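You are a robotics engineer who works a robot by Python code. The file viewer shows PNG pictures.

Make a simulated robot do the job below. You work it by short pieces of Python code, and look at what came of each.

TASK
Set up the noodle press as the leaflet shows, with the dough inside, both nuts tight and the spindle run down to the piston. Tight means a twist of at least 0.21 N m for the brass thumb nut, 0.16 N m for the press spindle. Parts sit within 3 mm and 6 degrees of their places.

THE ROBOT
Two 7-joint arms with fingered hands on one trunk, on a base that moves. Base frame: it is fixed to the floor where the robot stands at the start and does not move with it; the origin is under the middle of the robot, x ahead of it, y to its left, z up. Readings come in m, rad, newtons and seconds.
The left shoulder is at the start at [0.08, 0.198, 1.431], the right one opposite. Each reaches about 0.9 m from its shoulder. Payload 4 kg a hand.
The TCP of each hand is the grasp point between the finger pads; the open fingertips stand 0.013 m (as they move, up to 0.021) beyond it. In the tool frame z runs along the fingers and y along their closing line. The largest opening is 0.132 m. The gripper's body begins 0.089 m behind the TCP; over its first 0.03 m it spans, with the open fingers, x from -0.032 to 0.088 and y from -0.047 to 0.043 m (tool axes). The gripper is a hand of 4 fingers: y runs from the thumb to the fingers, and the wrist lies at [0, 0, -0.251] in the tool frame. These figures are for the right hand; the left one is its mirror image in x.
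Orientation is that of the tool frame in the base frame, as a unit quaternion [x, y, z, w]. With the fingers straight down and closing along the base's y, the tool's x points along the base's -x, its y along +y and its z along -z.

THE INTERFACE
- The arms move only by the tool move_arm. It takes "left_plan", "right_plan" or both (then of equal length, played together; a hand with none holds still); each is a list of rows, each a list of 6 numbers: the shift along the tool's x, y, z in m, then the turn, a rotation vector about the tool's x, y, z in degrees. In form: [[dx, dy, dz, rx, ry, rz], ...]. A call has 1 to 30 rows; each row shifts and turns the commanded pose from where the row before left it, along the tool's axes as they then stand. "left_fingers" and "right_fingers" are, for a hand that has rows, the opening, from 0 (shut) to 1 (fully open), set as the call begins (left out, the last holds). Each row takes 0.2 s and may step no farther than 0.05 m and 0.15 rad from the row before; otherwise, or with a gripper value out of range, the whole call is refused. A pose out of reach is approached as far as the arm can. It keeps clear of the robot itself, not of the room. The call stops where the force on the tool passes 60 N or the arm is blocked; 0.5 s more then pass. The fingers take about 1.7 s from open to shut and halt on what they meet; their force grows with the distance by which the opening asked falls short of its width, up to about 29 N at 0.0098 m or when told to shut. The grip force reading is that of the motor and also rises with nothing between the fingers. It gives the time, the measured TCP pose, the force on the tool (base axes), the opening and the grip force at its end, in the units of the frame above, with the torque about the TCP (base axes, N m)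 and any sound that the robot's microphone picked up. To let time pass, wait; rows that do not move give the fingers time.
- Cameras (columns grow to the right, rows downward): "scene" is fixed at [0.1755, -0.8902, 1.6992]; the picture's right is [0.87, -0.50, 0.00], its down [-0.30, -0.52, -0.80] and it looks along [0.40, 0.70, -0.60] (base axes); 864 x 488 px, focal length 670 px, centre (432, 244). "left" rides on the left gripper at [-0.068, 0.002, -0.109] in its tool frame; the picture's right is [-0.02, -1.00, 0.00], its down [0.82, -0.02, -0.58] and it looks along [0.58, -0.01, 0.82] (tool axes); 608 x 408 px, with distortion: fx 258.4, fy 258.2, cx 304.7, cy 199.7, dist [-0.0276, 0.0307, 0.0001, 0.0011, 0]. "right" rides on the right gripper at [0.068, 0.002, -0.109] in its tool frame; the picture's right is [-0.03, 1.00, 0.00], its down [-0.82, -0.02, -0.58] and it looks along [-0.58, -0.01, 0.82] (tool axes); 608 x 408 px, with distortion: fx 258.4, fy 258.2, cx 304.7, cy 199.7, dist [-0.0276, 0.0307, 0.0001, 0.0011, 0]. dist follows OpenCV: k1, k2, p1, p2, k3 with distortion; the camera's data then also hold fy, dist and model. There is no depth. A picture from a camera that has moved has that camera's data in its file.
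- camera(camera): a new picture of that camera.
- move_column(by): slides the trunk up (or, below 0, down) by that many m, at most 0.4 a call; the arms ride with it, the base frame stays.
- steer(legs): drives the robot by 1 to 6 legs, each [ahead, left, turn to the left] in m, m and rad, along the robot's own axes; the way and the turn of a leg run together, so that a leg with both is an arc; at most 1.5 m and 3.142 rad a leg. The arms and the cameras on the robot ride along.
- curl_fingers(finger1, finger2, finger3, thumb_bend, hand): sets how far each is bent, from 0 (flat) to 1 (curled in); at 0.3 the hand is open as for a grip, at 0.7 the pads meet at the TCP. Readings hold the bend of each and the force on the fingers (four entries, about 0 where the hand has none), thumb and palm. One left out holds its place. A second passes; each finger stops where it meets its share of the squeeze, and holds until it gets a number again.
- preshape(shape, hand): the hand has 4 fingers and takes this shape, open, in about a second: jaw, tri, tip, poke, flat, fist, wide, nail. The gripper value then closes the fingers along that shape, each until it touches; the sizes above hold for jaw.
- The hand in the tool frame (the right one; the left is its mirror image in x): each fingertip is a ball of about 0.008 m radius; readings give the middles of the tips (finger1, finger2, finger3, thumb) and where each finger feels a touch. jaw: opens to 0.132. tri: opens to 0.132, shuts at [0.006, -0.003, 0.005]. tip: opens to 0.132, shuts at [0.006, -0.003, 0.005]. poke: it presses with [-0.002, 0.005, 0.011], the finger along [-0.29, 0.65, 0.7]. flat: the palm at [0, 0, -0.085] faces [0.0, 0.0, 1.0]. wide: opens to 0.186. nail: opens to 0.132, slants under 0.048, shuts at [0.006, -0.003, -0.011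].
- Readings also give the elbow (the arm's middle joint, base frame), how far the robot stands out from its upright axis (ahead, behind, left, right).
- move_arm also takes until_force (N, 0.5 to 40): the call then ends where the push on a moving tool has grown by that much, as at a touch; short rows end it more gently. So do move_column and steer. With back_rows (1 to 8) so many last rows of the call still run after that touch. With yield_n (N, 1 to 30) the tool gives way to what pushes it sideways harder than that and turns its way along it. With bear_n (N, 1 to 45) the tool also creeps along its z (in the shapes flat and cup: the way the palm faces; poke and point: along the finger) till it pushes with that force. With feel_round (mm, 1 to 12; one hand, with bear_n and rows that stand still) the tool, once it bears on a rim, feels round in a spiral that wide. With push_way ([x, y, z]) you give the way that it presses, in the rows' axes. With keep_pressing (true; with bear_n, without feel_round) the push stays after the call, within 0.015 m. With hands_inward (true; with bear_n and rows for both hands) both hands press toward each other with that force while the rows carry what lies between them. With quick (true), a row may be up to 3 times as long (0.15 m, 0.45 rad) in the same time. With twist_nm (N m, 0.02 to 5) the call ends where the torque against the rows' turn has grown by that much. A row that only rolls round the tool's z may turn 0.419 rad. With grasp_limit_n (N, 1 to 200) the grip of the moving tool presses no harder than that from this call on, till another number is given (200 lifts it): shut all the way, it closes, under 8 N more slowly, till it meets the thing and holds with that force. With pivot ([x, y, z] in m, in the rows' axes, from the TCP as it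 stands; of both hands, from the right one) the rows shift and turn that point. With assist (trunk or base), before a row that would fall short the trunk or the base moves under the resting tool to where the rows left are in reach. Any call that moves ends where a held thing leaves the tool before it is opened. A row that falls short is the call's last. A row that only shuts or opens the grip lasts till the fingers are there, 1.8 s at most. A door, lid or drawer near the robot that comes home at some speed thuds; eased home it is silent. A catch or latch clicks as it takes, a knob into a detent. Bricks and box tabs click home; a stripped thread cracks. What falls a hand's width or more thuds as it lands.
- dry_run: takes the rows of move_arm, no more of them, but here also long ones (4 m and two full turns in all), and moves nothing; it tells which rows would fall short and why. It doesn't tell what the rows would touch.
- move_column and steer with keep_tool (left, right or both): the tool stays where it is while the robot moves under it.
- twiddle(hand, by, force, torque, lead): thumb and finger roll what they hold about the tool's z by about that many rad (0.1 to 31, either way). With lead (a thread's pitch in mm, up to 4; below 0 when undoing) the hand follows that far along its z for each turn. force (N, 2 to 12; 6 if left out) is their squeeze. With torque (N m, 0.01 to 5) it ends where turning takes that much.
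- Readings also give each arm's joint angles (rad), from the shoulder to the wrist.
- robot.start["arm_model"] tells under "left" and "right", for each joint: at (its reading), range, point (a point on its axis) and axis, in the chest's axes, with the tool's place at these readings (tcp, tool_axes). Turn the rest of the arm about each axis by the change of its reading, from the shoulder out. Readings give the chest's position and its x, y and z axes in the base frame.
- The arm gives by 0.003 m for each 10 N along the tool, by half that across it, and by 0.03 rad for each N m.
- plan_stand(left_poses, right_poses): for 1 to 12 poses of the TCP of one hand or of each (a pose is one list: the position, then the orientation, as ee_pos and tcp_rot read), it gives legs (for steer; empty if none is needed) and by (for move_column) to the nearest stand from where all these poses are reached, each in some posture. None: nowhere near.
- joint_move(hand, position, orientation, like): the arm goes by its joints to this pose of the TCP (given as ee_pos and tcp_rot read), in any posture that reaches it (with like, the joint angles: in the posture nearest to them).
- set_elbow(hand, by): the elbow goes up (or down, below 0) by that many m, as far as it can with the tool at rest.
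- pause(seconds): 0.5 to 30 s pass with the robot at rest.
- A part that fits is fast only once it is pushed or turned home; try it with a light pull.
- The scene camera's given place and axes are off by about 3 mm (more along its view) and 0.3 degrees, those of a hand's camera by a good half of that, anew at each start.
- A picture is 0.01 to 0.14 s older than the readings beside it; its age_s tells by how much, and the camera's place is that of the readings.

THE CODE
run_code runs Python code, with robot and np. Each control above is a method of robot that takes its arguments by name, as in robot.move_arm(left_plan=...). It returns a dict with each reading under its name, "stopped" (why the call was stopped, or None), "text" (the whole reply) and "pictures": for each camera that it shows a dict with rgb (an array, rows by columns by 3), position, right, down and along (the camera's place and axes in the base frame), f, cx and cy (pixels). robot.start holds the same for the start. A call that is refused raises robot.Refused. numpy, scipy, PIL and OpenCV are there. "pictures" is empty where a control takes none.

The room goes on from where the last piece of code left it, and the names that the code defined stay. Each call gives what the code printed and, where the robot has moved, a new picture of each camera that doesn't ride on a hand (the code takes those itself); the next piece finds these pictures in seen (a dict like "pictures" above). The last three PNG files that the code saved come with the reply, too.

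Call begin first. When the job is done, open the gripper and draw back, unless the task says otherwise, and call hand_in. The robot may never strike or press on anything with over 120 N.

Request:
begin()

```text
The code runs in /workdir/runs/start0.
time: 0.0
left_ee_pos: [0.3843, 0.2514, 1.0001]
left_tcp_rot: [0.0, 1.0, 0.0, 0.0]
left_wrist_force: [0.0, 0.2, 0.1]
left_moment: [0.0, 0.02, -0.01]
left_finger_gap: 0.1317
left_grip_force: 0.2
left_shape: jaw
left_bend: [0.3, 0.3, 0.3, 0.3]
left_finger forces: [0.0, 0.1, 0.0, 0.0, 0.0, 0.1]
left_fingertips: [[-0.0177, 0.0741, 0.0052], [0.0179, 0.0742, 0.0055], [0.018, -0.0738, 0.0046], [-0.018, -0.0741, 0.0052]]
left_joint angles: [0.171, -0.682, 1.218, 1.407, 1.007, -2.529, 2.405]
left_elbow: [0.0895, 0.2005, 1.1742]
right_ee_pos: [0.3852, -0.0477, 1.0395]
right_tcp_rot: [0.0, 1.0, 0.0, 0.0]
right_wrist_force: [-0.5, 0.1, 0.4]
right_moment: [-0.03, -0.02, 0.01]
right_finger_gap: 0.1318
right_grip_force: 0.0
right_shape: jaw
right_bend: [0.3, 0.3, 0.3, 0.3]
right_finger forces: [0.1, 0.0, 0.0, 0.0, 0.0, 0.1]
right_fingertips: [[0.0175, 0.0743, 0.0051], [-0.018, 0.0742, 0.0053], [-0.0182, -0.0744, 0.0048], [0.0171, -0.0731, 0.0057]]
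right_joint angles: [-0.456, -0.578, 1.323, 1.274, 1.974, 2.721, 0.859]
right_elbow: [0.1236, -0.1774, 1.1907]
trunk travel left (down, up): [-0.84, 0.0]
robot x, y, heading: [0.0001, -0.0027, -0.0]
stands out: [0.48, 0.275, 0.334, 0.313]
chest position: [0.0016, 0.0012, 1.4305]
chest axes: [[1.0, 0.0, -0.0012], [0.0, 1.0, -0.0004], [0.0012, 0.0004, 1.0]]
at 0 s; pictures: scene
```

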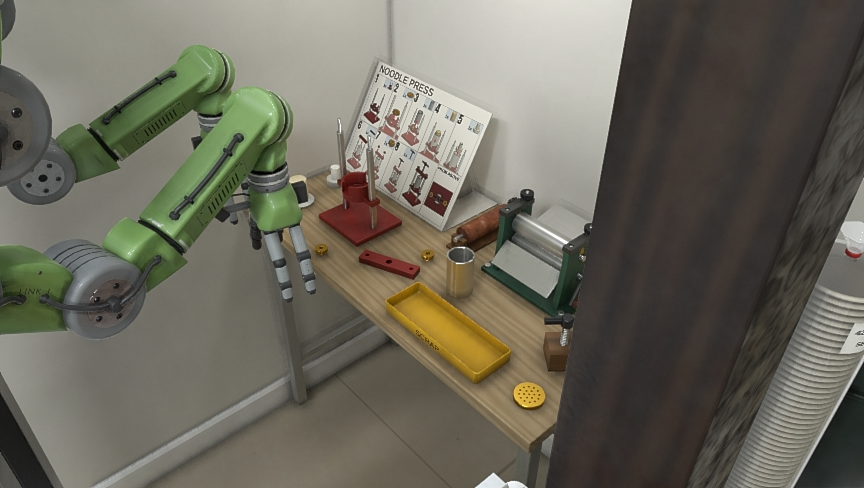

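```python
from PIL import Image
import cv2, json
def save(p,name,crop=None,s=1):
    a=p['rgb'] if isinstance(p,dict) else p
    if crop: a=a[crop[1]:crop[3],crop[0]:crop[2]]
    if s!=1: a=cv2.resize(a,None,fx=s,fy=s,interpolation=cv2.INTER_CUBIC)
    Image.fromarray(a).save(name)
print(robot.start.keys())
print(robot.start['arm_model'])
sc=robot.start['pictures']['scene']
print({k:v for k,v in sc.items() if k!='rgb'})
save(sc,'a.png',(270,40,620,440),3)
l=robot.camera(camera='left'); r=robot.camera(camera='right')
print(l['text'])
print({k:v for k,v in l['pictures']['left'].items() if k!='rgb'})
save(l['pictures']['left'],'l.png',s=2);save(r['pictures']['right'],'r.png',s=2)
```

```text
dict_keys(['stopped', 'text', 'time', 'left_ee_pos', 'left_tcp_rot', 'left_wrist_force', 'left_moment', 'left_finger_gap', 'left_grip_force', 'left_shape', 'left_bend', 'left_finger forces', 'left_fingertips', 'left_joint angles', 'left_elbow', 'right_ee_pos', 'right_tcp_rot', 'right_wrist_force', 'right_moment', 'right_finger_gap', 'right_grip_force', 'right_shape', 'right_bend', 'right_finger forces', 'right_fingertips', 'right_joint angles', 'right_elbow', 'trunk travel left (down, up)', 'robot x, y, heading', 'stands out', 'chest position', 'chest axes', 'pictures', 'arm_model'])
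{'left': {'at': [0.17174, -0.68242, 1.21876, 1.40743, 1.00636, -2.52933, 2.40541], 'range': [[-1.8675, 1.8675], [-1.15192, 2.16421], [-0.45379, 1.65806], [0.03491, 2.56563], [-2.86234, 2.86234], [-2.86234, 2.86234], [-3.00197, 3.00197]], 'point': [[0.0782, 0.197, 0.1004], [0.0783, 0.197, 0.0003], [-0.0259, 0.1789, -0.1302], [0.0893, 0.199, -0.256], [0.1918, 0.2168, -0.2538], [0.3821, 0.2498, -0.178], [0.3823, 0.2498, -0.248]], 'axis': [[-0.0012, -0.0004, 1.0], [0.171, -0.9853, -0.0002], [0.171, -0.9853, -0.0002], [0.171, -0.9853, -0.0002], [-0.9171, -0.1591, -0.3654], [-0.6429, -0.5818, 0.4982], [-0.002, -0.0012, 1.0]], 'slides': [False, False, False, False, False, False, False], 'tcp': [0.3826, 0.2501, -0.4293], 'tool_axes': [[-1.0, 0.0004, -0.002], [0.0004, 1.0, 0.0012], [0.002, 0.0012, -1.0]]}, 'right': {'at': [-0.45553, -0.5777, 1.32348, 1.27426, 1.97467, 2.72027, 0.8594], 'range': [[-1.8675, 1.8675], [-1.15192, 2.16421], [-0.45379, 1.65806], [0.03491, 2.56563], [-2.86234, 2.86234], [-2.86234, 2.86234], [-3.00197, 3.00197]], 'point': [[0.0782, -0.1981, 0.1002], [0.0783, -0.198, 0.0002], [-0.0039, -0.2383, -0.1406], [0.1223, -0.1765, -0.2394], [0.2154, -0.131, -0.2293], [0.3831, -0.0488, -0.139], [0.3832, -0.0488, -0.209]], 'axis': [[0.0012, 0.0004, -1.0], [0.4399, -0.898, 0.0002], [0.4399, -0.898, 0.0002], [0.4399, -0.898, 0.0002], [0.8085, 0.3961, 0.4353], [0.5659, 0.6561, -0.4992], [0.0012, 0.0004, -1.0]], 'slides': [False, False, False, False, False, False, False], 'tcp': [0.3834, -0.0487, -0.3904], 'tool_axes': [[-1.0, 0.0, -0.0012], [0.0, 1.0, 0.0004], [0.0012, 0.0004, -1.0]]}}
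{'position': array([ 0.1755, -0.8902,  1.6992]), 'right': array([ 0.8672, -0.498 ,  0.    ]), 'down': array([-0.2964, -0.5161, -0.8036]), 'along': array([ 0.4002,  0.6969, -0.5951]), 'f': 670.4, 'cx': 432.0, 'cy': 244.0, 'age_s': 0.039}
taken
{'position': array([0.4537, 0.2517, 1.1085]), 'right': array([ 0.0243, -0.9997, -0.0023]), 'down': array([-0.8161, -0.0212,  0.5776]), 'along': array([-0.5774, -0.0122, -0.8163]), 'f': 258.4, 'cx': 304.7, 'cy': 199.7, 'fy': 258.2, 'dist': array([-0.0276,  0.0307,  0.0001,  0.0011,  0.    ]), 'model': 'radial', 'age_s': 0.028}
at 0 s; pictures: a.png, l.png, r.png
```

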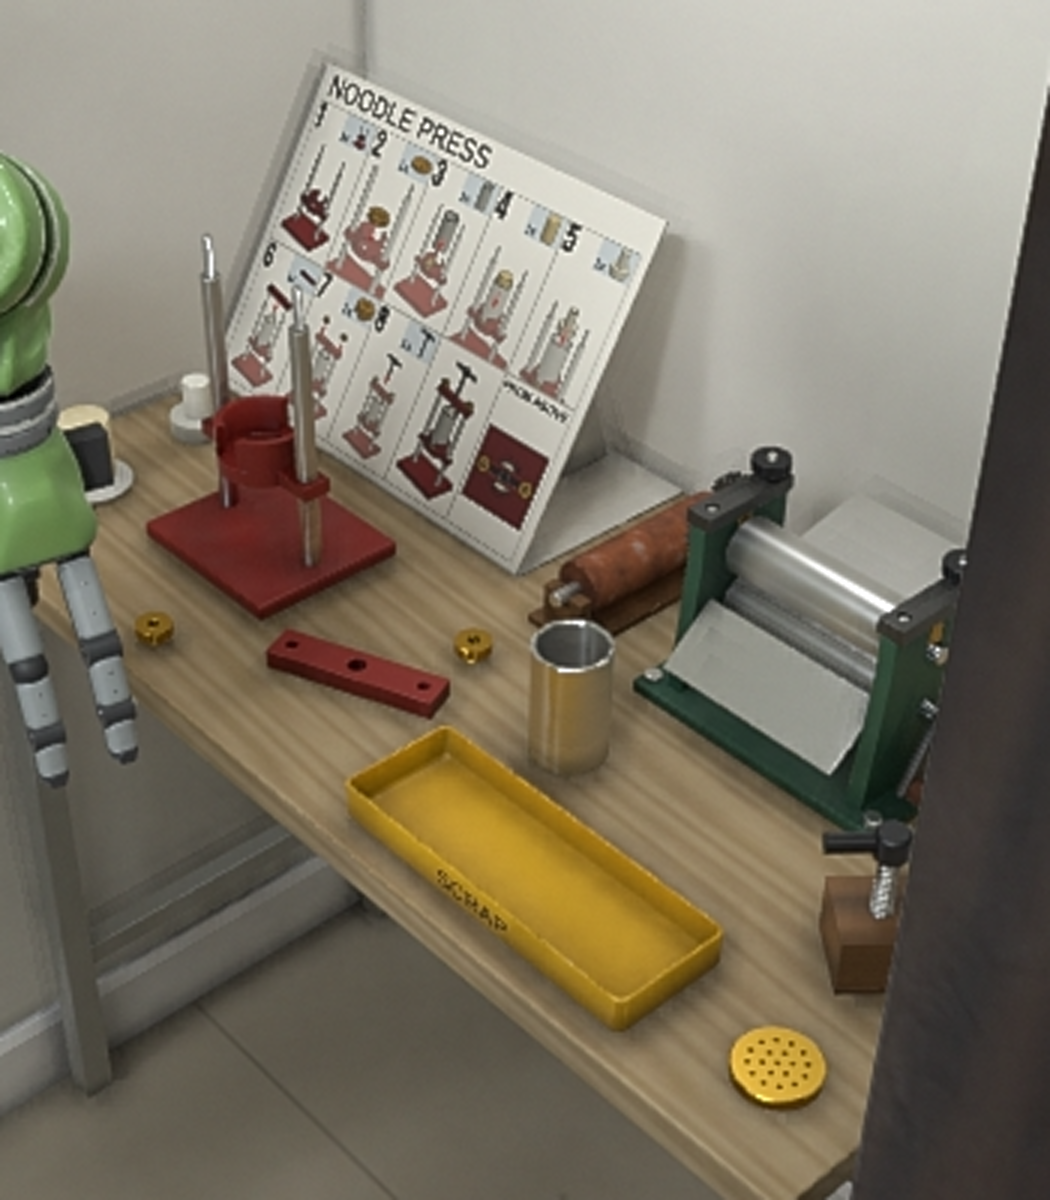

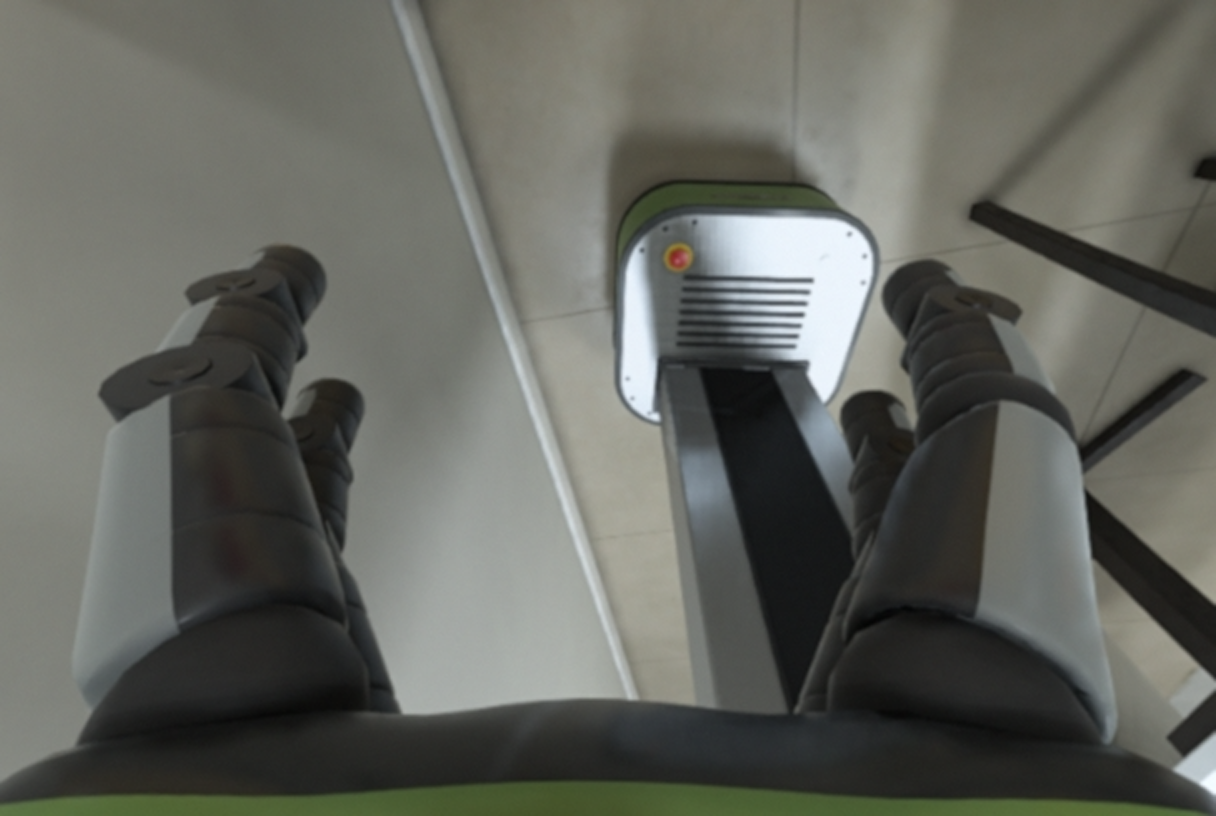

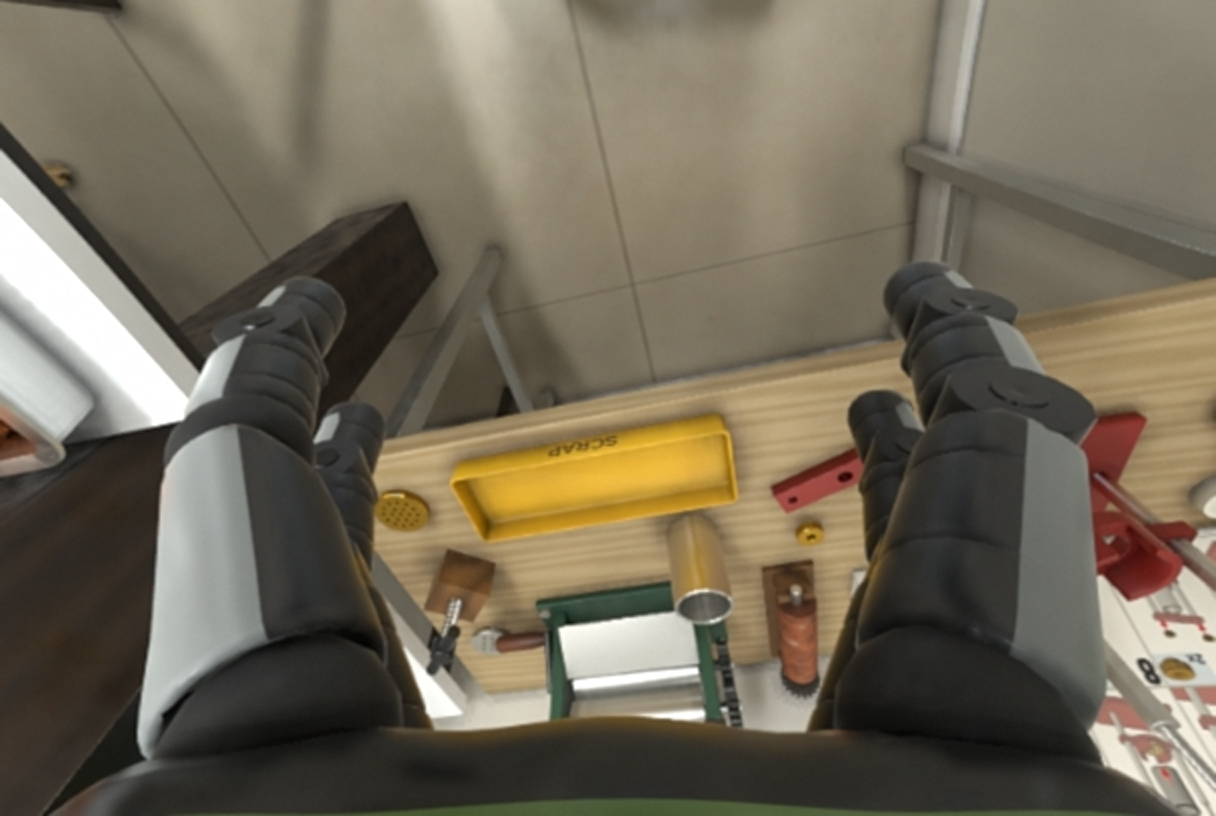

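```python
from scipy.spatial.transform import Rotation as Rot, Slerp
np.set_printoptions(precision=4,suppress=True,linewidth=160)
def ray(p,u,v):
    K=np.array([[p['f'],0,p['cx']],[0,p.get('fy',p['f']),p['cy']],[0,0,1.]])
    d=np.array(p.get('dist',np.zeros(5)),float)
    x,y=cv2.undistortPointsIter(np.array([[[u,v]]],float),K,d,None,None,(3,50,1e-9)).ravel()
    r=x*np.array(p['right'])+y*np.array(p['down'])+np.array(p['along'])
    return np.array(p['position'],float),r/np.linalg.norm(r)
def proj(p,X):
    X=np.atleast_2d(np.array(X,float))-p['position']
    c=np.stack([X@p['right'],X@p['down'],X@p['along']],1)
    K=np.array([[p['f'],0,p['cx']],[0,p.get('fy',p['f']),p['cy']],[0,0,1.]])
    d=np.array(p.get('dist',np.zeros(5)),float)
    return cv2.projectPoints(c,np.zeros(3),np.zeros(3),K,d)[0].reshape(-1,2)
def onz(p,u,v,z):
    o,r=ray(p,u,v); return o+r*(z-o[2])/r[2]
def tri(*obs):
    A=np.zeros((3,3));b=np.zeros(3);rs=[]
    for p,u,v in obs:
        o,r=ray(p,u,v);M=np.eye(3)-np.outer(r,r);A+=M;b+=M@o;rs.append((o,M))
    X=np.linalg.solve(A,b)
    return X,np.array([np.linalg.norm(M@(X-o)) for o,M in rs])
R0=r['pictures']['right']
def c3(u,v): return 270+u/3,40+v/3
print('die',tri((sc,*c3(778,1063)),(R0,201,255.5)))
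print('nut',tri((sc,*c3(473,640)),(R0,405,267)))
print('barrel top',tri((sc,*c3(572,644)),(R0,352,302.5)))
print('beam hole',tri((sc,*c3(425,686)),(R0,396.5,250)))
print('beam mid',tri((sc,*c3(357,665)),(R0,422.5,238.5)))
print('spindle',tri((sc,*c3(893,832)),(R0,220,330)))
for n,(u,v) in dict(nut2=(154,628),pist=(195,432),basec1=(263,612),basec2=(395,552),basec3=(148,532),leaf=(520,570),edge1=(130,700),edge2=(750,1190),saucer=(100,485)).items():
    print(n,onz(sc,*c3(u,v),0.75))
```

```text
die (array([ 0.7272, -0.2794,  0.7686]), array([0., 0.]))
nut (array([0.767 , 0.1602, 0.7777]), array([0.0021, 0.0021]))
barrel top (array([0.7743, 0.034 , 0.8557]), array([0.0014, 0.0014]))
beam hole (array([0.7098, 0.13  , 0.7792]), array([0.0003, 0.0003]))
beam mid (array([0.6764, 0.174 , 0.7819]), array([0.0004, 0.0004]))
spindle (array([ 0.8354, -0.2349,  0.8717]), array([0.0015, 0.0015]))
nut2 [0.5774 0.3328 0.75  ]
pist [0.7221 0.5887 0.75  ]
basec1 [0.6605 0.3094 0.75  ]
basec2 [0.7901 0.3311 0.75  ]
basec3 [0.6243 0.4601 0.75  ]
leaf [0.8666 0.2575 0.75  ]
edge1 [0.5275 0.2581 0.75  ]
edge2 [ 0.6683 -0.335   0.75  ]
saucer [0.6158 0.5485 0.75  ]
at 0 s; pictures: none, as the robot has not moved
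```

```python
L0=l['pictures']['left']
for uv in [(420,0),(530,320),(636,690)]: print('wall base L',onz(L0,uv[0]/2,uv[1]/2,0))
for uv in [(937,5),(912,300)]: print('wall base R',onz(R0,uv[0]/2,uv[1]/2,0))
for n,uv in dict(legL=(910,155),legR=(492,252),pil1=(406,202),pil2=(438,272),pil3=(335,220),back1=(650,382),back2=(890,340),othertbl=(60,175)).items(): print(n,onz(R0,uv[0]/2,uv[1]/2,0))
for uv in [(980,210),(1190,378),(1205,168)]: print('legs',onz(L0,uv[0]/2,uv[1]/2,0))
for uv in [(625,215),(870,220),(690,182),(810,185)]: print('base',onz(L0,uv[0]/2,uv[1]/2,0.25))
for uv in [(385,440),(650,385),(1216,280)]: print('edge',onz(R0,uv[0]/2,uv[1]/2,0.755))
for uv in [(300,403),(95,485),(390,342)]: print('scene floor',onz(sc,*uv,0))
print(robot.start['text'])
```

```text
wall base L [0.4956 0.5789 0.    ]
wall base L [-0.1042  0.4293  0.    ]
wall base L [-1.8962  0.0806  0.    ]
wall base R [0.2923 0.5304 0.    ]
wall base R [0.855  0.6667 0.    ]
legL [0.5325 0.562  0.    ]
legR [ 0.7125 -0.3241  0.    ]
pil1 [ 0.5975 -0.4928  0.    ]
pil2 [ 0.7562 -0.4574  0.    ]
pil3 [ 0.631  -0.6589  0.    ]
back1 [1.0755 0.0415 0.    ]
back2 [0.9636 0.6451 0.    ]
othertbl [ 0.5337 -1.1871  0.    ]
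legs [ 0.1745 -0.526   0.    ]
legs [-0.2267 -1.2178  0.    ]
legs [ 0.2531 -0.9111  0.    ]
base [0.2151 0.2226 0.25  ]
base [ 0.2177 -0.1788  0.25  ]
base [0.2687 0.1226 0.25  ]
base [ 0.2692 -0.0671  0.25  ]
edge [ 0.64   -0.2782  0.755 ]
edge [ 0.5812 -0.0166  0.755 ]
edge [0.4934 0.425  0.755 ]
scene floor [0.5197 0.5643 0.    ]
scene floor [-0.098  0.574  0.   ]
scene floor [0.8969 0.6661 0.    ]
time: 0.0
left_ee_pos: [0.3843, 0.2514, 1.0001]
left_tcp_rot: [0.0, 1.0, 0.0, 0.0]
left_wrist_force: [0.0, 0.2, 0.1]
left_moment: [0.0, 0.02, -0.01]
left_finger_gap: 0.1317
left_grip_force: 0.2
left_shape: jaw
left_bend: [0.3, 0.3, 0.3, 0.3]
left_finger forces: [0.0, 0.1, 0.0, 0.0, 0.0, 0.1]
left_fingertips: [[-0.0177, 0.0741, 0.0052], [0.0179, 0.0742, 0.0055], [0.018, -0.0738, 0.0046], [-0.018, -0.0741, 0.0052]]
left_joint angles: [0.171, -0.682, 1.218, 1.407, 1.007, -2.529, 2.405]
left_elbow: [0.0895, 0.2005, 1.1742]
right_ee_pos: [0.3852, -0.0477, 1.0395]
right_tcp_rot: [0.0, 1.0, 0.0, 0.0]
right_wrist_force: [-0.5, 0.1, 0.4]
right_moment: [-0.03, -0.02, 0.01]
right_finger_gap: 0.1318
right_grip_force: 0.0
right_shape: jaw
right_bend: [0.3, 0.3, 0.3, 0.3]
right_finger forces: [0.1, 0.0, 0.0, 0.0, 0.0, 0.1]
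right_fingertips: [[0.0175, 0.0743, 0.0051], [-0.018, 0.0742, 0.0053], [-0.0182, -0.0744, 0.0048], [0.0171, -0.0731, 0.0057]]
right_joint angles: [-0.456, -0.578, 1.323, 1.274, 1.974, 2.721, 0.859]
right_elbow: [0.1236, -0.1774, 1.1907]
trunk travel left (down, up): [-0.84, 0.0]
robot x, y, heading: [0.0001, -0.0027, -0.0]
stands out: [0.48, 0.275, 0.334, 0.313]
chest position: [0.0016, 0.0012, 1.4305]
chest axes: [[1.0, 0.0, -0.0012], [0.0, 1.0, -0.0004], [0.0012, 0.0004, 1.0]]
at 0 s; pictures: none, as the robot has not moved
```

```python
import time
TH=np.radians(13.5)
RT=Rot.from_euler('z',TH)
def W(u,v,z): return RT.apply([u,v,z])
def T(X): return RT.inv().apply(X)
S=dict(robot.start)
def upd(res):
    for k,v in res.items():
        if k not in('pictures',): S[k]=v
    return res
def pose(h): return np.array(S[h+'_ee_pos'],float),Rot.from_quat(S[h+'_tcp_rot'])
DOWN=Rot.from_quat([0,1,0,0])
def ori(yaw=0,pitch=0,roll=0):
    # yaw about vertical in table frame (deg); pitch>0: fingers lean toward +u (after yaw)
    return RT*Rot.from_euler('z',yaw,degrees=True)*Rot.from_euler('y',-pitch,degrees=True)*Rot.from_euler('x',roll,degrees=True)*DOWN
def rows_to(p0,R0_,p1,R1,step=0.04,astep=0.12,nmin=1):
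    rv=(R0_.inv()*R1).as_rotvec(); d=np.array(p1)-p0
    n=max(nmin,int(np.ceil(np.linalg.norm(d)/step)),int(np.ceil(np.linalg.norm(rv)/astep)))
    rows=[]
    for i in range(n):
        Ri=R0_*Rot.from_rotvec(rv*i/n)
        rows.append([float(x) for x in list(Ri.inv().apply(d/n))+list(np.degrees(rv/n))])
    return rows
def st(h):
    p,R=pose(h)
    print(h,'t=%.1f'%S['time'],'T',T(p),'zax',T(R.apply([0,0,1])),'yaw %.1f'%np.degrees(np.arctan2(*(T(R.apply([-1,0,0]))[[1,0]]))),'F',T(S[h+'_wrist_force']).round(1),'M',T(S[h+'_moment']).round(3),'gap',S[h+'_finger_gap'],'grip',S[h+'_grip_force'],'stop',S['stopped'])
def mv(h,rows,fingers=None,**kw):
    a={h+'_plan':rows}
    if fingers is not None: a[h+'_fingers']=float(fingers)
    return upd(robot.move_arm(**a,**kw))
def goto(h,p=None,R=None,fingers=None,step=0.04,astep=0.12,nmin=1,quiet=False,**kw):
    p0,R0_=pose(h)
    p1=p0 if p is None else np.array(p,float); R1=R0_ if R is None else R
    rows=rows_to(p0,R0_,p1,R1,step,astep,nmin)
    for i in range(0,len(rows),30):
        res=mv(h,rows[i:i+30],fingers,**kw)
        if res['stopped']: break
    if not quiet: st(h)
    return res
def dry(h,p,R):
    p0,R0_=pose(h)
    rows=rows_to(p0,R0_,p,R,0.06,0.2)
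    return robot.dry_run(**{h+'_plan':rows})['text']
PICS={}
def cam(c,name=None,s=2,flip=False):
    p=robot.camera(camera=c)['pictures'][c]
    if name:
        PICS[name]=p
        save(p['rgb'][::-1,::-1].copy() if flip else p,name+'.png',s=s)
    return p
print(dry('left',pose('left')[0]+[0,0,0.12],DOWN))
print(dry('right',pose('right')[0]+[0,0,0.08],DOWN))
res=goto('left',pose('left')[0]+[0,-0.05,0.12]); print(res['text'])
res=goto('right',pose('right')[0]+[0,-0.1,0.08])
```

```text
left hand would fall short: row 1, 2 (row 1: the arm would meet the robot's body; short by 0.02 m and 0.0 rad; no clear posture reaches the last pose from here; it does with the base -0.1 m ahead and 0.0 to the left; it does with the tool turned by [0.192, -0.192, 0.0] rad about the base axes; with assist the robot looks for a place from which the rows are in reach)
left fingertips at the last pose, as now bent (base frame): [[0.402, 0.324, 1.116], [0.366, 0.324, 1.116], [0.366, 0.176, 1.115], [0.402, 0.176, 1.116]]
right hand would fall short: row 2 (row 2: joint 3, 6 at its end (1 is at the shoulder); short by 0.022 m and 0.0 rad; no clear posture reaches the last pose from here; it does with the base -0.1 m ahead and 0.0 to the left; it does with the tool turned by [0.262, 0.0, 0.0] rad about the base axes; with assist the robot looks for a place from which the rows are in reach)
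right fingertips at the last pose, as now bent (base frame): [[0.367, 0.026, 1.115], [0.403, 0.026, 1.115], [0.403, -0.122, 1.115], [0.367, -0.122, 1.115]]
left t=2.2 T [0.4228 0.116  1.0906] zax [ 0.0024  0.0015 -1.    ] yaw -13.5 F [ 0.4 -0.8 -0.4] M [-0.041 -0.     0.03 ] gap 0.1317 grip 0.0 stop None
time: 2.2
left_ee_pos: [0.384, 0.2115, 1.0906]
left_tcp_rot: [0.0, 1.0, 0.001, 0.001]
left_wrist_force: [0.6, -0.7, -0.4]
left_moment: [-0.04, -0.01, 0.03]
left_finger_gap: 0.1317
left_grip_force: 0.0
left_shape: jaw
left_bend: [0.3, 0.3, 0.3, 0.3]
left_finger forces: [0.0, 0.0, 0.0, 0.1, 0.0, 0.0]
left_fingertips: [[-0.0177, 0.0741, 0.0052], [0.0179, 0.0742, 0.0055], [0.018, -0.0738, 0.0046], [-0.018, -0.0741, 0.0052]]
left_joint angles: [0.042, -0.878, 1.681, 1.267, 1.311, -2.88, 2.841]
left_elbow: [0.0958, 0.1985, 1.2278]
left hand out of reach, approached as far as the arm can: row 4 (row 4: joint 3, 6 at its end (1 is at the shoulder); short by 0.03 m and 0.0 rad)
right_ee_pos: [0.3853, -0.0477, 1.0392]
right_tcp_rot: [0.0, 1.0, 0.0, 0.0]
right_wrist_force: [-0.2, -0.3, 0.3]
right_moment: [0.03, 0.03, 0.01]
right_finger_gap: 0.1318
right_grip_force: 0.1
right_shape: jaw
right_bend: [0.3, 0.3, 0.3, 0.3]
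right_finger forces: [0.0, 0.1, 0.0, 0.0, 0.0, 0.0]
right_fingertips: [[0.0175, 0.0743, 0.0051], [-0.018, 0.0742, 0.0053], [-0.0182, -0.0744, 0.0048], [0.0171, -0.0731, 0.0057]]
right_joint angles: [-0.456, -0.585, 1.344, 1.262, 1.963, 2.733, 0.848]
right_elbow: [0.1248, -0.1795, 1.1897]
left joints allow a turn about the tool's z of: [5.76, -0.175]
trunk travel left (down, up): [-0.84, 0.0]
robot x, y, heading: [0.0001, -0.0027, -0.0]
stands out: [0.478, 0.275, 0.295, 0.314]
chest position: [0.0029, 0.0008, 1.4261]
chest axes: [[1.0, 0.0, -0.0013], [0.0, 1.0, -0.0003], [0.0013, 0.0003, 1.0]]
right t=3.7 T [ 0.3494 -0.2029  1.0933] zax [ 0.0005  0.0019 -1.    ] yaw -13.5 F [-0.   0.8  0.2] M [-0.017  0.014 -0.02 ] gap 0.1318 grip 0.1 stop None
at 4 s; pictures: scene
```

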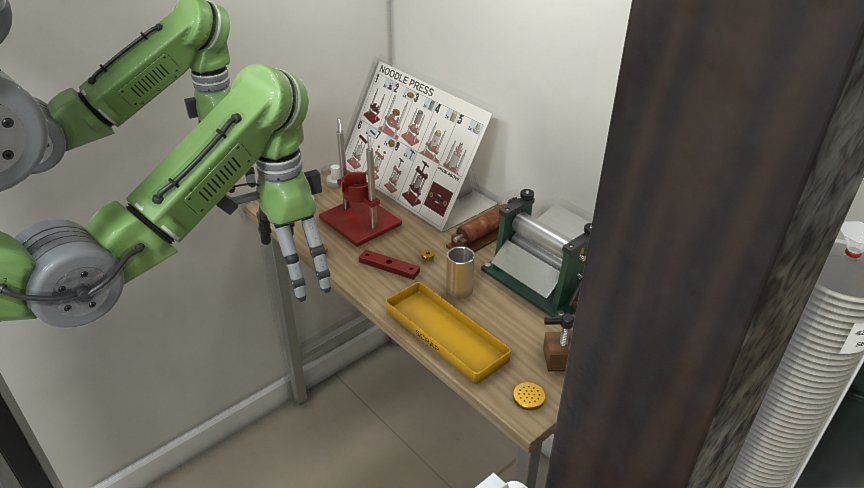

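```python
from scipy.optimize import least_squares
AM=robot.start['arm_model']
def fk(h,q,pts=False):
    m=AM[h]; Rr=np.eye(3); t=np.zeros(3); P=[]
    for i in range(7):
        a=np.array(m['axis'][i]);a=a/np.linalg.norm(a); p=np.array(m['point'][i])
        P.append(Rr@p+t)
        Ri=Rot.from_rotvec(a*(q[i]-m['at'][i])).as_matrix()
        t=t+Rr@(p-Ri@p); Rr=Rr@Ri
    pos=Rr@np.array(m['tcp'])+t; Rm=Rr@np.array(m['tool_axes']).T
    return (pos,Rm,np.array(P)) if pts else (pos,Rm)
def ik(h,pos,Rm,q0):
    rg=np.array(AM[h]['range'])
    def f(q):
        p,R=fk(h,q); return np.r_[(p-pos),0.3*Rot.from_matrix(R@Rm.T).as_rotvec(),1e-4*(q-q0)]
    s=least_squares(f,np.clip(q0,rg[:,0]+.021,rg[:,1]-.021),bounds=(rg[:,0]+.02,rg[:,1]-.02),max_nfev=60)
    return s.x,np.linalg.norm(s.fun[:6])
print(fk('right',S['right_joint angles'])[0]+S['chest position'],S['right_ee_pos'])
q0=np.array(AM['right']['at'])
for d in [0.25,0.3,0.35,0.4,0.45,0.5,0.55,0.6,0.63]:
    ok=[]
    for z in np.arange(0.7,1.4,0.04):
        q,e=ik('right',np.array([0.078+d,-0.198,z-1.43]),DOWN.as_matrix(),q0)
        if e<0.002: ok.append(round(z,2))
    print(d,ok[:1],ok[-1:])
```

```text
[ 0.3872 -0.1152  1.0933] [0.3871, -0.1157, 1.0933]
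0.25 [np.float64(0.7)] [np.float64(1.06)]
0.3 [np.float64(0.7)] [np.float64(1.06)]
0.35 [np.float64(0.7)] [np.float64(1.06)]
0.4 [np.float64(0.7)] [np.float64(1.1)]
0.45 [np.float64(0.74)] [np.float64(1.14)]
0.5 [np.float64(0.78)] [np.float64(1.22)]
0.55 [np.float64(0.86)] [np.float64(1.26)]
0.6 [np.float64(0.94)] [np.float64(1.38)]
0.63 [np.float64(1.02)] [np.float64(1.3)]
at 4 s; pictures: none, as the robot has not moved
```

```python
res=upd(robot.steer(legs=[[0,0,float(TH)],[0.15,0,0]]))
print(res['stopped'],S['robot x, y, heading'],S['stands out']); st('left');st('right')
print(dry('right',W(0.62,-0.02,1.12),ori(20,30)))
```

```text
None [0.1451, 0.0325, 0.229] [0.479, 0.275, 0.295, 0.296]
left t=6.7 T [0.5372 0.21   1.0902] zax [ 0.002  -0.0002 -1.    ] yaw -0.3 F [ 0.9 -0.8  0.2] M [ 0.019 -0.005 -0.03 ] gap 0.1317 grip 0.0 stop None
right t=6.7 T [ 0.5375 -0.1172  1.0912] zax [ 0.004  -0.0005 -1.    ] yaw -0.2 F [ 0.5 -0.1  0.1] M [0.012 0.007 0.02 ] gap 0.1318 grip 0.0 stop None
every row is in reach
right fingertips at the last pose, as now bent (base frame): [[0.555, 0.179, 1.108], [0.581, 0.196, 1.126], [0.663, 0.073, 1.126], [0.637, 0.056, 1.108]]
at 7 s; pictures: scene
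```

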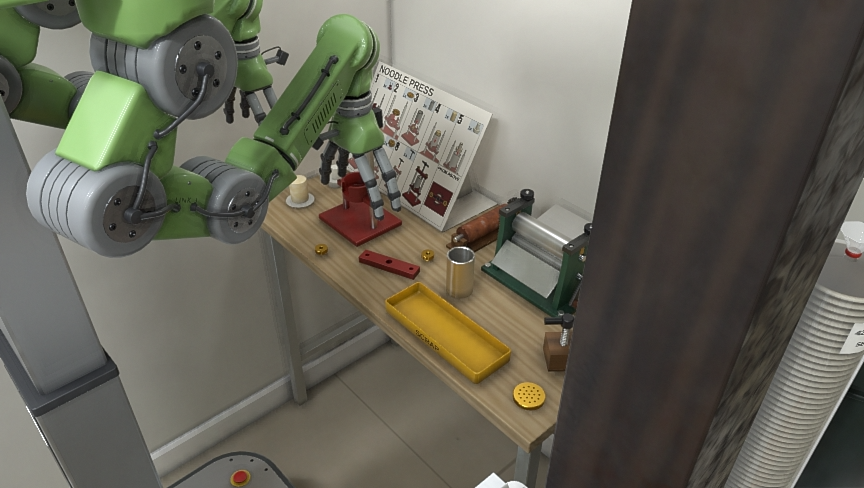

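```python
goto('right',W(0.64,-0.04,1.12),ori(20,20))
p=cam('right','r1',flip=True)
print(T(onz(sc,445,229,0.762)),T(onz(sc,341,175,0.762)))
```

```text
right t=8.8 T [ 0.6399 -0.0439  1.121 ] zax [ 0.3248  0.1168 -0.9386] yaw 19.9 F [-0.2  0.   0.2] M [ 0.005 -0.022 -0.03 ] gap 0.1318 grip 0.0 stop None
[0.8967 0.0363 0.762 ] [0.8686 0.4139 0.762 ]
at 9 s; pictures: scene, r1.png
```

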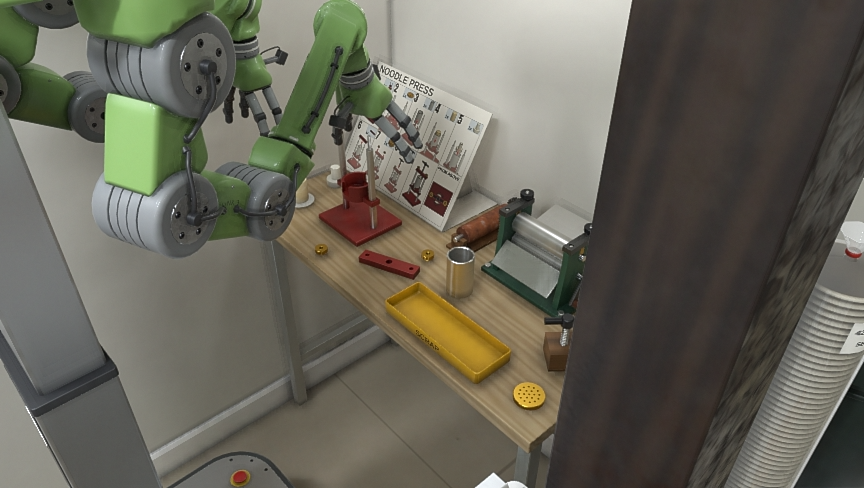

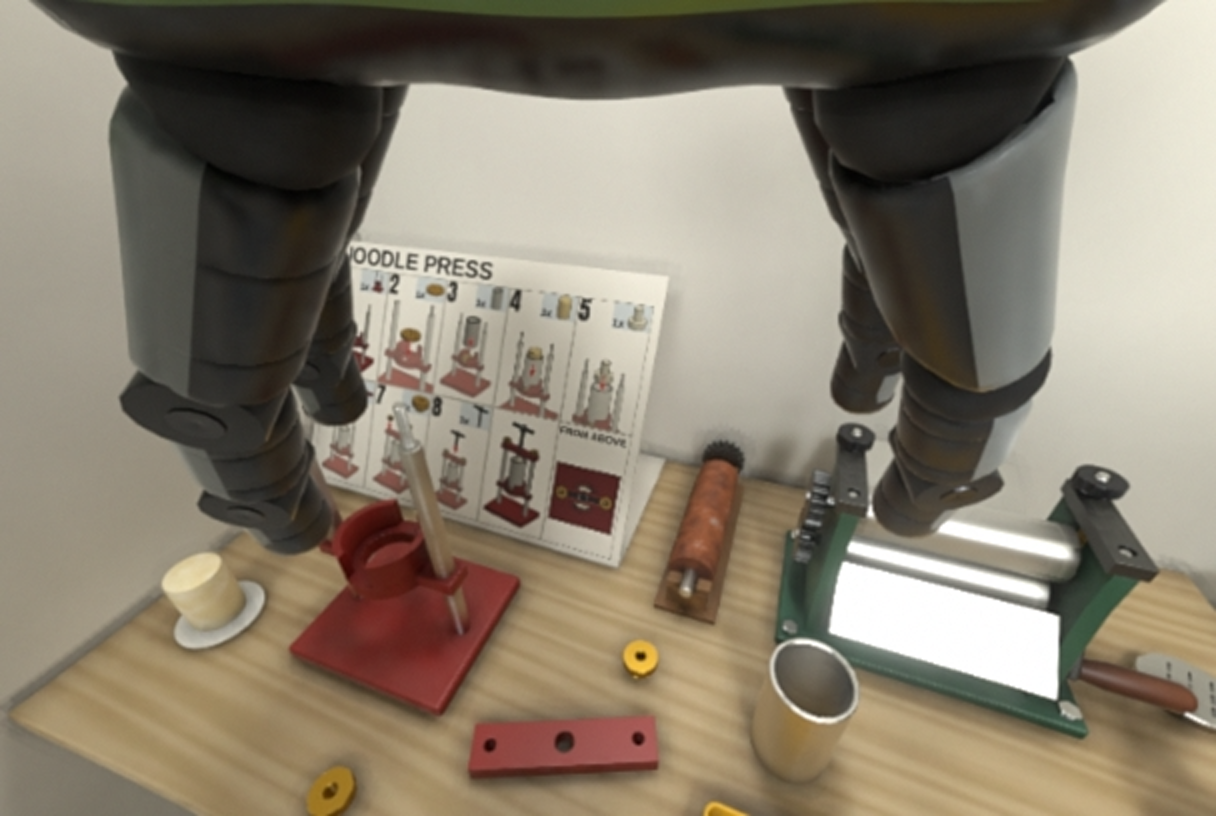

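```python
goto('left',W(0.53,0.24,1.05),ori(-90),astep=0.14)
goto('left',W(0.53,0.24,1.05),ori(-179),astep=0.14)
print(S['left_joint angles'],S['stands out'])
def oriL(yaw=0,pitch=0,roll=0): return ori(yaw,pitch,roll)*Rot.from_euler('z',180,degrees=True)
goto('right',W(0.62,-0.12,1.10),ori(10,10))
res=upd(robot.steer(legs=[[0.1,0.03,0.005]]))
print(res['stopped'],S['robot x, y, heading'],S['stands out']); st('left');st('right')
p=cam('left','l1',flip=True)
```

```text
left t=11.0 T [0.5318 0.2321 1.059 ] zax [ 0.  0. -1.] yaw -67.8 F [-0.7  0.1  0. ] M [ 0.027 -0.017 -0.04 ] gap 0.1317 grip 0.0 stop None
left t=11.5 T [0.5313 0.2311 1.0589] zax [ 0.0015 -0.0013 -1.    ] yaw -68.2 F [-0.7 -0.2 -0.9] M [ 0.005 -0.022  0.   ] gap 0.1317 grip 0.1 stop None
[0.122, -0.78, 1.445, 1.401, 1.316, -2.88, 1.578] [0.544, 0.275, 0.29, 0.292]
right t=13.2 T [ 0.6207 -0.1171  1.0998] zax [ 0.1665  0.033  -0.9855] yaw 10.1 F [ 0.7 -0.2  0. ] M [ 0.009  0.039 -0.03 ] gap 0.1318 grip 0.0 stop None
None [0.2379, 0.089, 0.235] [0.515, 0.275, 0.291, 0.277]
left t=15.1 T [0.6348 0.263  1.0594] zax [-0.0013 -0.0015 -1.    ] yaw -68.0 F [-0.2 -0.3  0.1] M [-0.005  0.022  0.01 ] gap 0.1317 grip 0.0 stop None
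right t=15.1 T [ 0.7262 -0.0842  1.0996] zax [ 0.1624  0.0314 -0.9862] yaw 10.4 F [ 0.8 -0.1 -0.1] M [-0.014 -0.017 -0.01 ] gap 0.1318 grip 0.0 stop None
at 15 s; pictures: scene, l1.png
```

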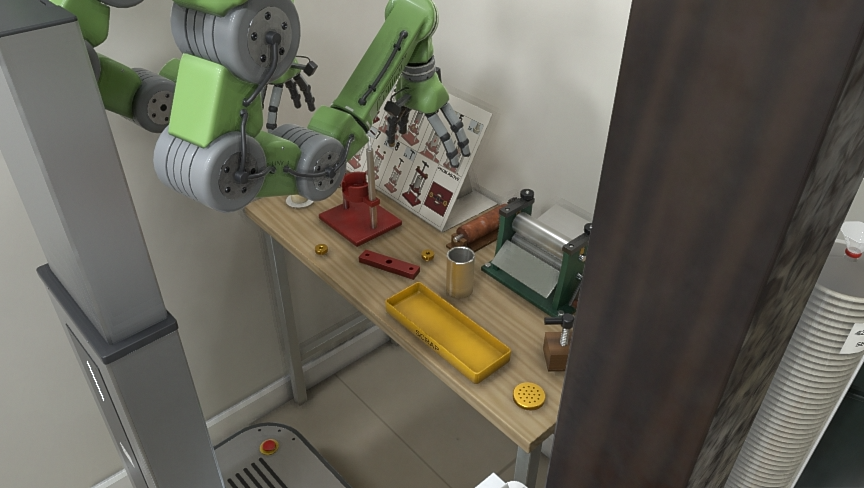

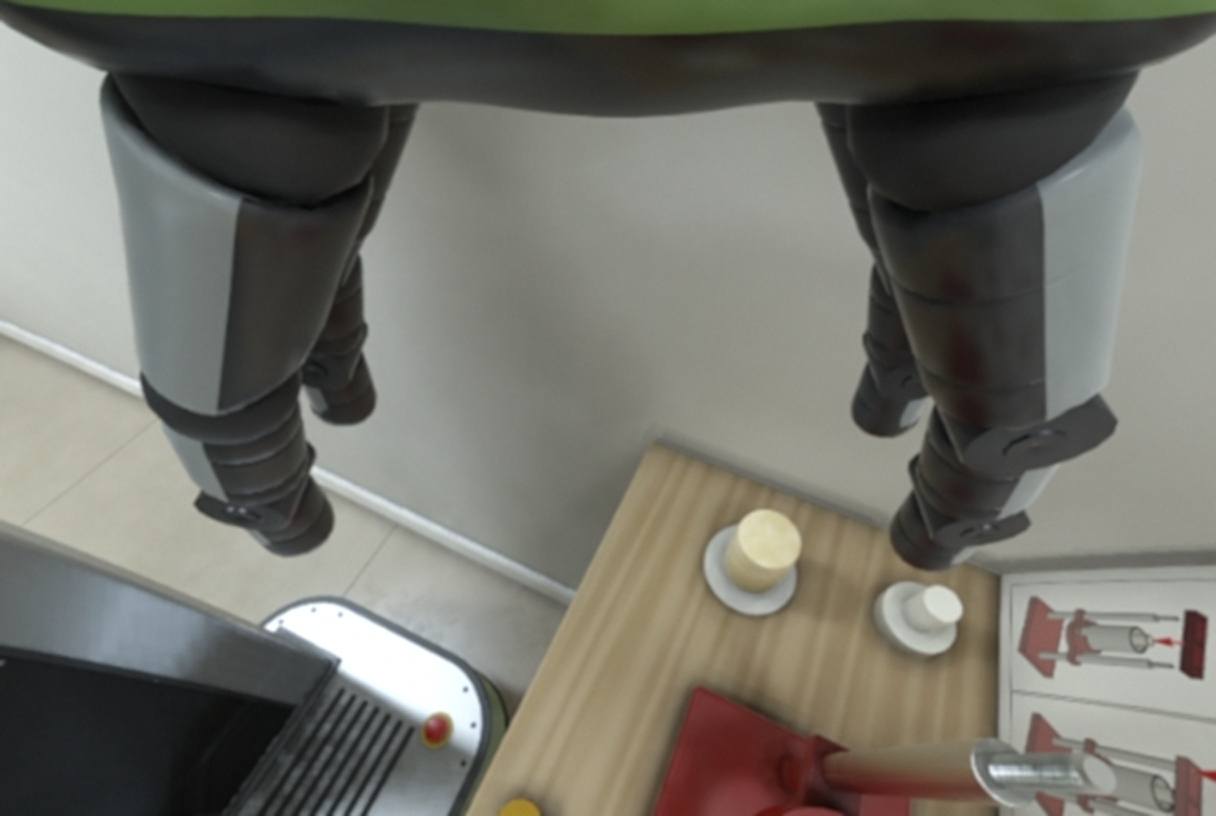

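```python
KEYS=('time','left_','right_','trunk travel','robot x','stands out','chest')
def extra(res):
    return [l for l in res['text'].split('\n') if not l.startswith(KEYS)]
def mv(h,rows,fingers=None,**kw):
    a={h+'_plan':rows}
    if fingers is not None: a[h+'_fingers']=float(fingers)
    res=upd(robot.move_arm(**a,**kw))
    e=[x for x in extra(res) if 'joints allow' not in x]
    if e: print('  >>',e)
    return res
print(dry('left',pose('left')[0],ori(-179)))
print(dry('left',W(0.6,0.26,1.0),ori(-179)))
print(dry('right',W(0.80,0.06,1.07),ori(20,25)))
```

```text
every row is in reach
left fingertips at the last pose, as now bent (base frame): [[0.555, 0.327, 1.055], [0.59, 0.336, 1.055], [0.552, 0.48, 1.055], [0.518, 0.471, 1.055]]
every row is in reach
left fingertips at the last pose, as now bent (base frame): [[0.522, 0.316, 0.996], [0.557, 0.325, 0.996], [0.519, 0.469, 0.996], [0.485, 0.46, 0.996]]
every row is in reach
right fingertips at the last pose, as now bent (base frame): [[0.709, 0.297, 1.059], [0.736, 0.315, 1.075], [0.818, 0.192, 1.075], [0.791, 0.174, 1.059]]
at 15 s; pictures: scene
```

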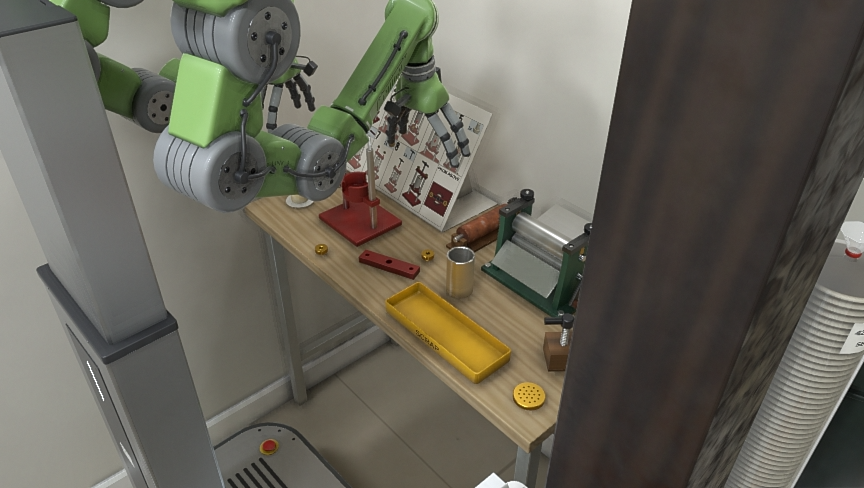

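```python
goto('left',W(0.62,0.27,1.04),ori(-179),astep=0.14)
goto('left',W(0.74,0.31,1.07),oriL(-10,20))
p=cam('left','l2',flip=True)
goto('right',W(0.80,0.02,1.07),ori(20,25))
p=cam('right','r2',flip=True)
```

```text
>> ["left hand out of reach, approached as far as the arm can: row 2 (row 2: the arm would meet the robot's body; short by 0.001 m and 0.07 rad)"]
left t=16.7 T [0.6299 0.2643 1.057 ] zax [-0.0001 -0.0028 -1.    ] yaw -79.8 F [-0.4 -0.2  0.4] M [ 0.022  0.005 -0.02 ] gap 0.1317 grip 0.0 stop None
left t=20.5 T [0.7431 0.3113 1.0699] zax [ 0.3326 -0.0555 -0.9414] yaw 169.8 F [-0.1 -1.  -0.1] M [-0.005  0.022 -0.01 ] gap 0.1317 grip 0.0 stop None
right t=22.6 T [0.8018 0.0185 1.0701] zax [ 0.3989  0.1408 -0.9061] yaw 19.7 F [-0.2 -0.1  0.1] M [ 0.034 -0.029  0.03 ] gap 0.1318 grip 0.1 stop None
at 23 s; pictures: scene, l2.png, r2.png
```

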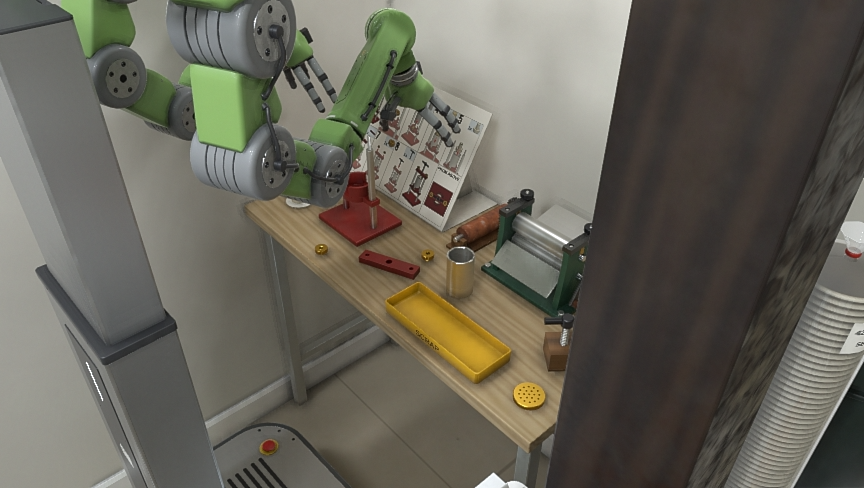

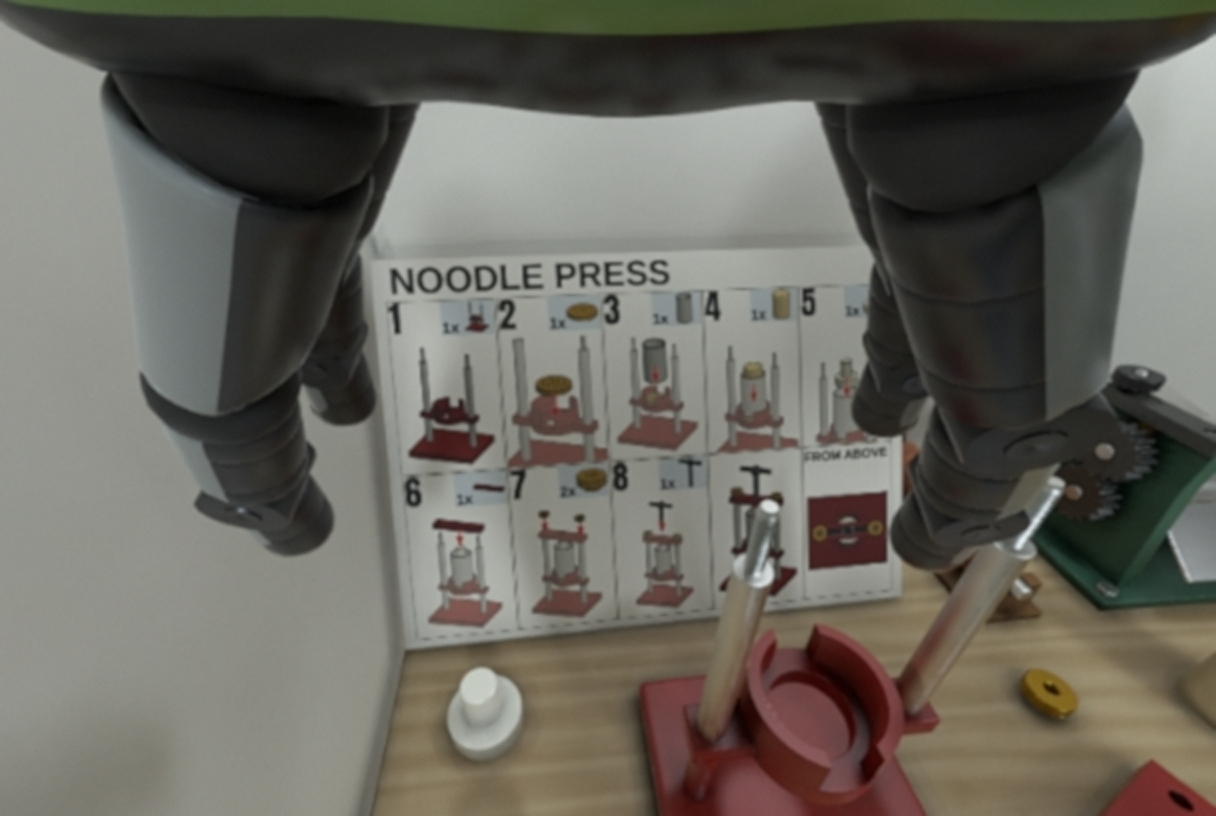

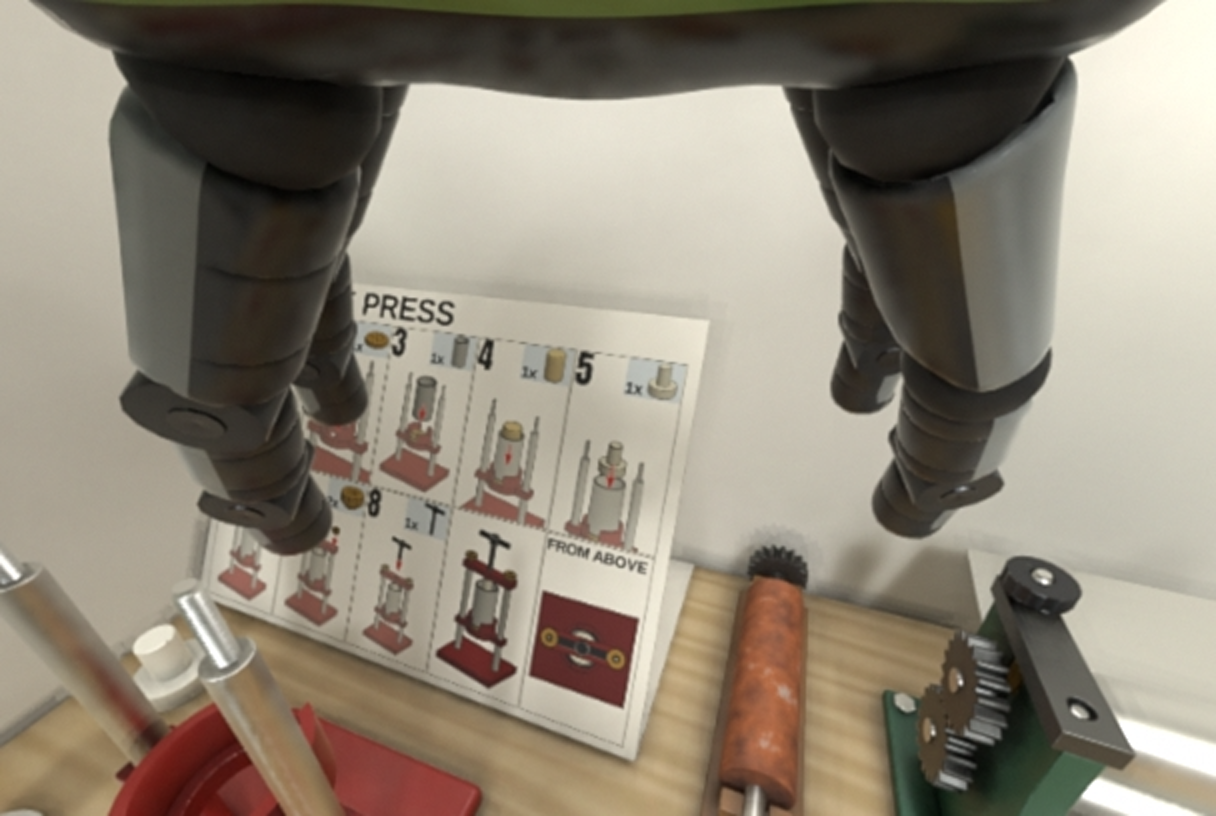

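```python
def F(u,v,s=2): return 607-((u+.5)/s-.5),407-((v+.5)/s-.5)
def ft(name,u,v): return (PICS[name],*F(u,v))
def triT(*o):
    X,e=tri(*o); return T(X),(e*1000).round(1)
print('leaf TR',triT(ft('r2',708,321),ft('r1',668,277)))
print('leaf BR',triT(ft('r2',636,757),ft('r1',617,566),ft('l2',902,597)))
print('postR top',triT(ft('r2',188,590),ft('r1',402,409),ft('l2',1057,484)))
print('postL top',triT(ft('l1',1098,775),ft('l2',770,508)))
print('postR shoulder',triT(ft('r2',228,658),ft('r1',411,447),ft('l2',1015,547)))
print('postL shoulder',triT(ft('l1',1000,772),ft('l2',755,570)))
print('piston top',triT(ft('l1',942,603),ft('l2',479,686),ft('r2',153,641)))
print('dough top',triT(ft('l1',769,538),ft('r1',192,573)))
print('nutR',triT(ft('l2',1051,690),ft('r1',641,656)))
for n,uv in dict(a=(440,711),b=(520,581),c=(291,647)).items(): print(n,T(onz(PICS['r1'],*F(*uv),0.775)))
save(PICS['r2']['rgb'][::-1,::-1].copy(),'a.png',(150,150,360,390),5)
save(PICS['l2']['rgb'][::-1,::-1].copy(),'b.png',(185,135,460,330),5)
```

```text
leaf TR (array([1.0303, 0.0231, 1.0242]), array([0.4, 0.4]))
leaf BR (array([0.8789, 0.0266, 0.7663]), array([3.4, 1.1, 4.5]))
postR top (array([0.7606, 0.1352, 1.0182]), array([3. , 1.4, 2.1]))
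postL top (array([0.7646, 0.2485, 1.0178]), array([2., 2.]))
postR shoulder (array([0.7605, 0.1369, 0.9855]), array([3.1, 1.1, 3.7]))
postL shoulder (array([0.7639, 0.2482, 0.9842]), array([1.8, 1.8]))
piston top (array([0.8297, 0.3799, 0.8104]), array([2.1, 3. , 1. ]))
dough top (array([0.7108, 0.3735, 0.8224]), array([0.7, 0.7]))
nutR (array([ 0.7852, -0.0238,  0.7749]), array([2.2, 2.2]))
a [0.6932 0.1153 0.775 ]
b [0.8259 0.1105 0.775 ]
c [0.6989 0.2715 0.775 ]
at 23 s; pictures: a.png, b.png
```

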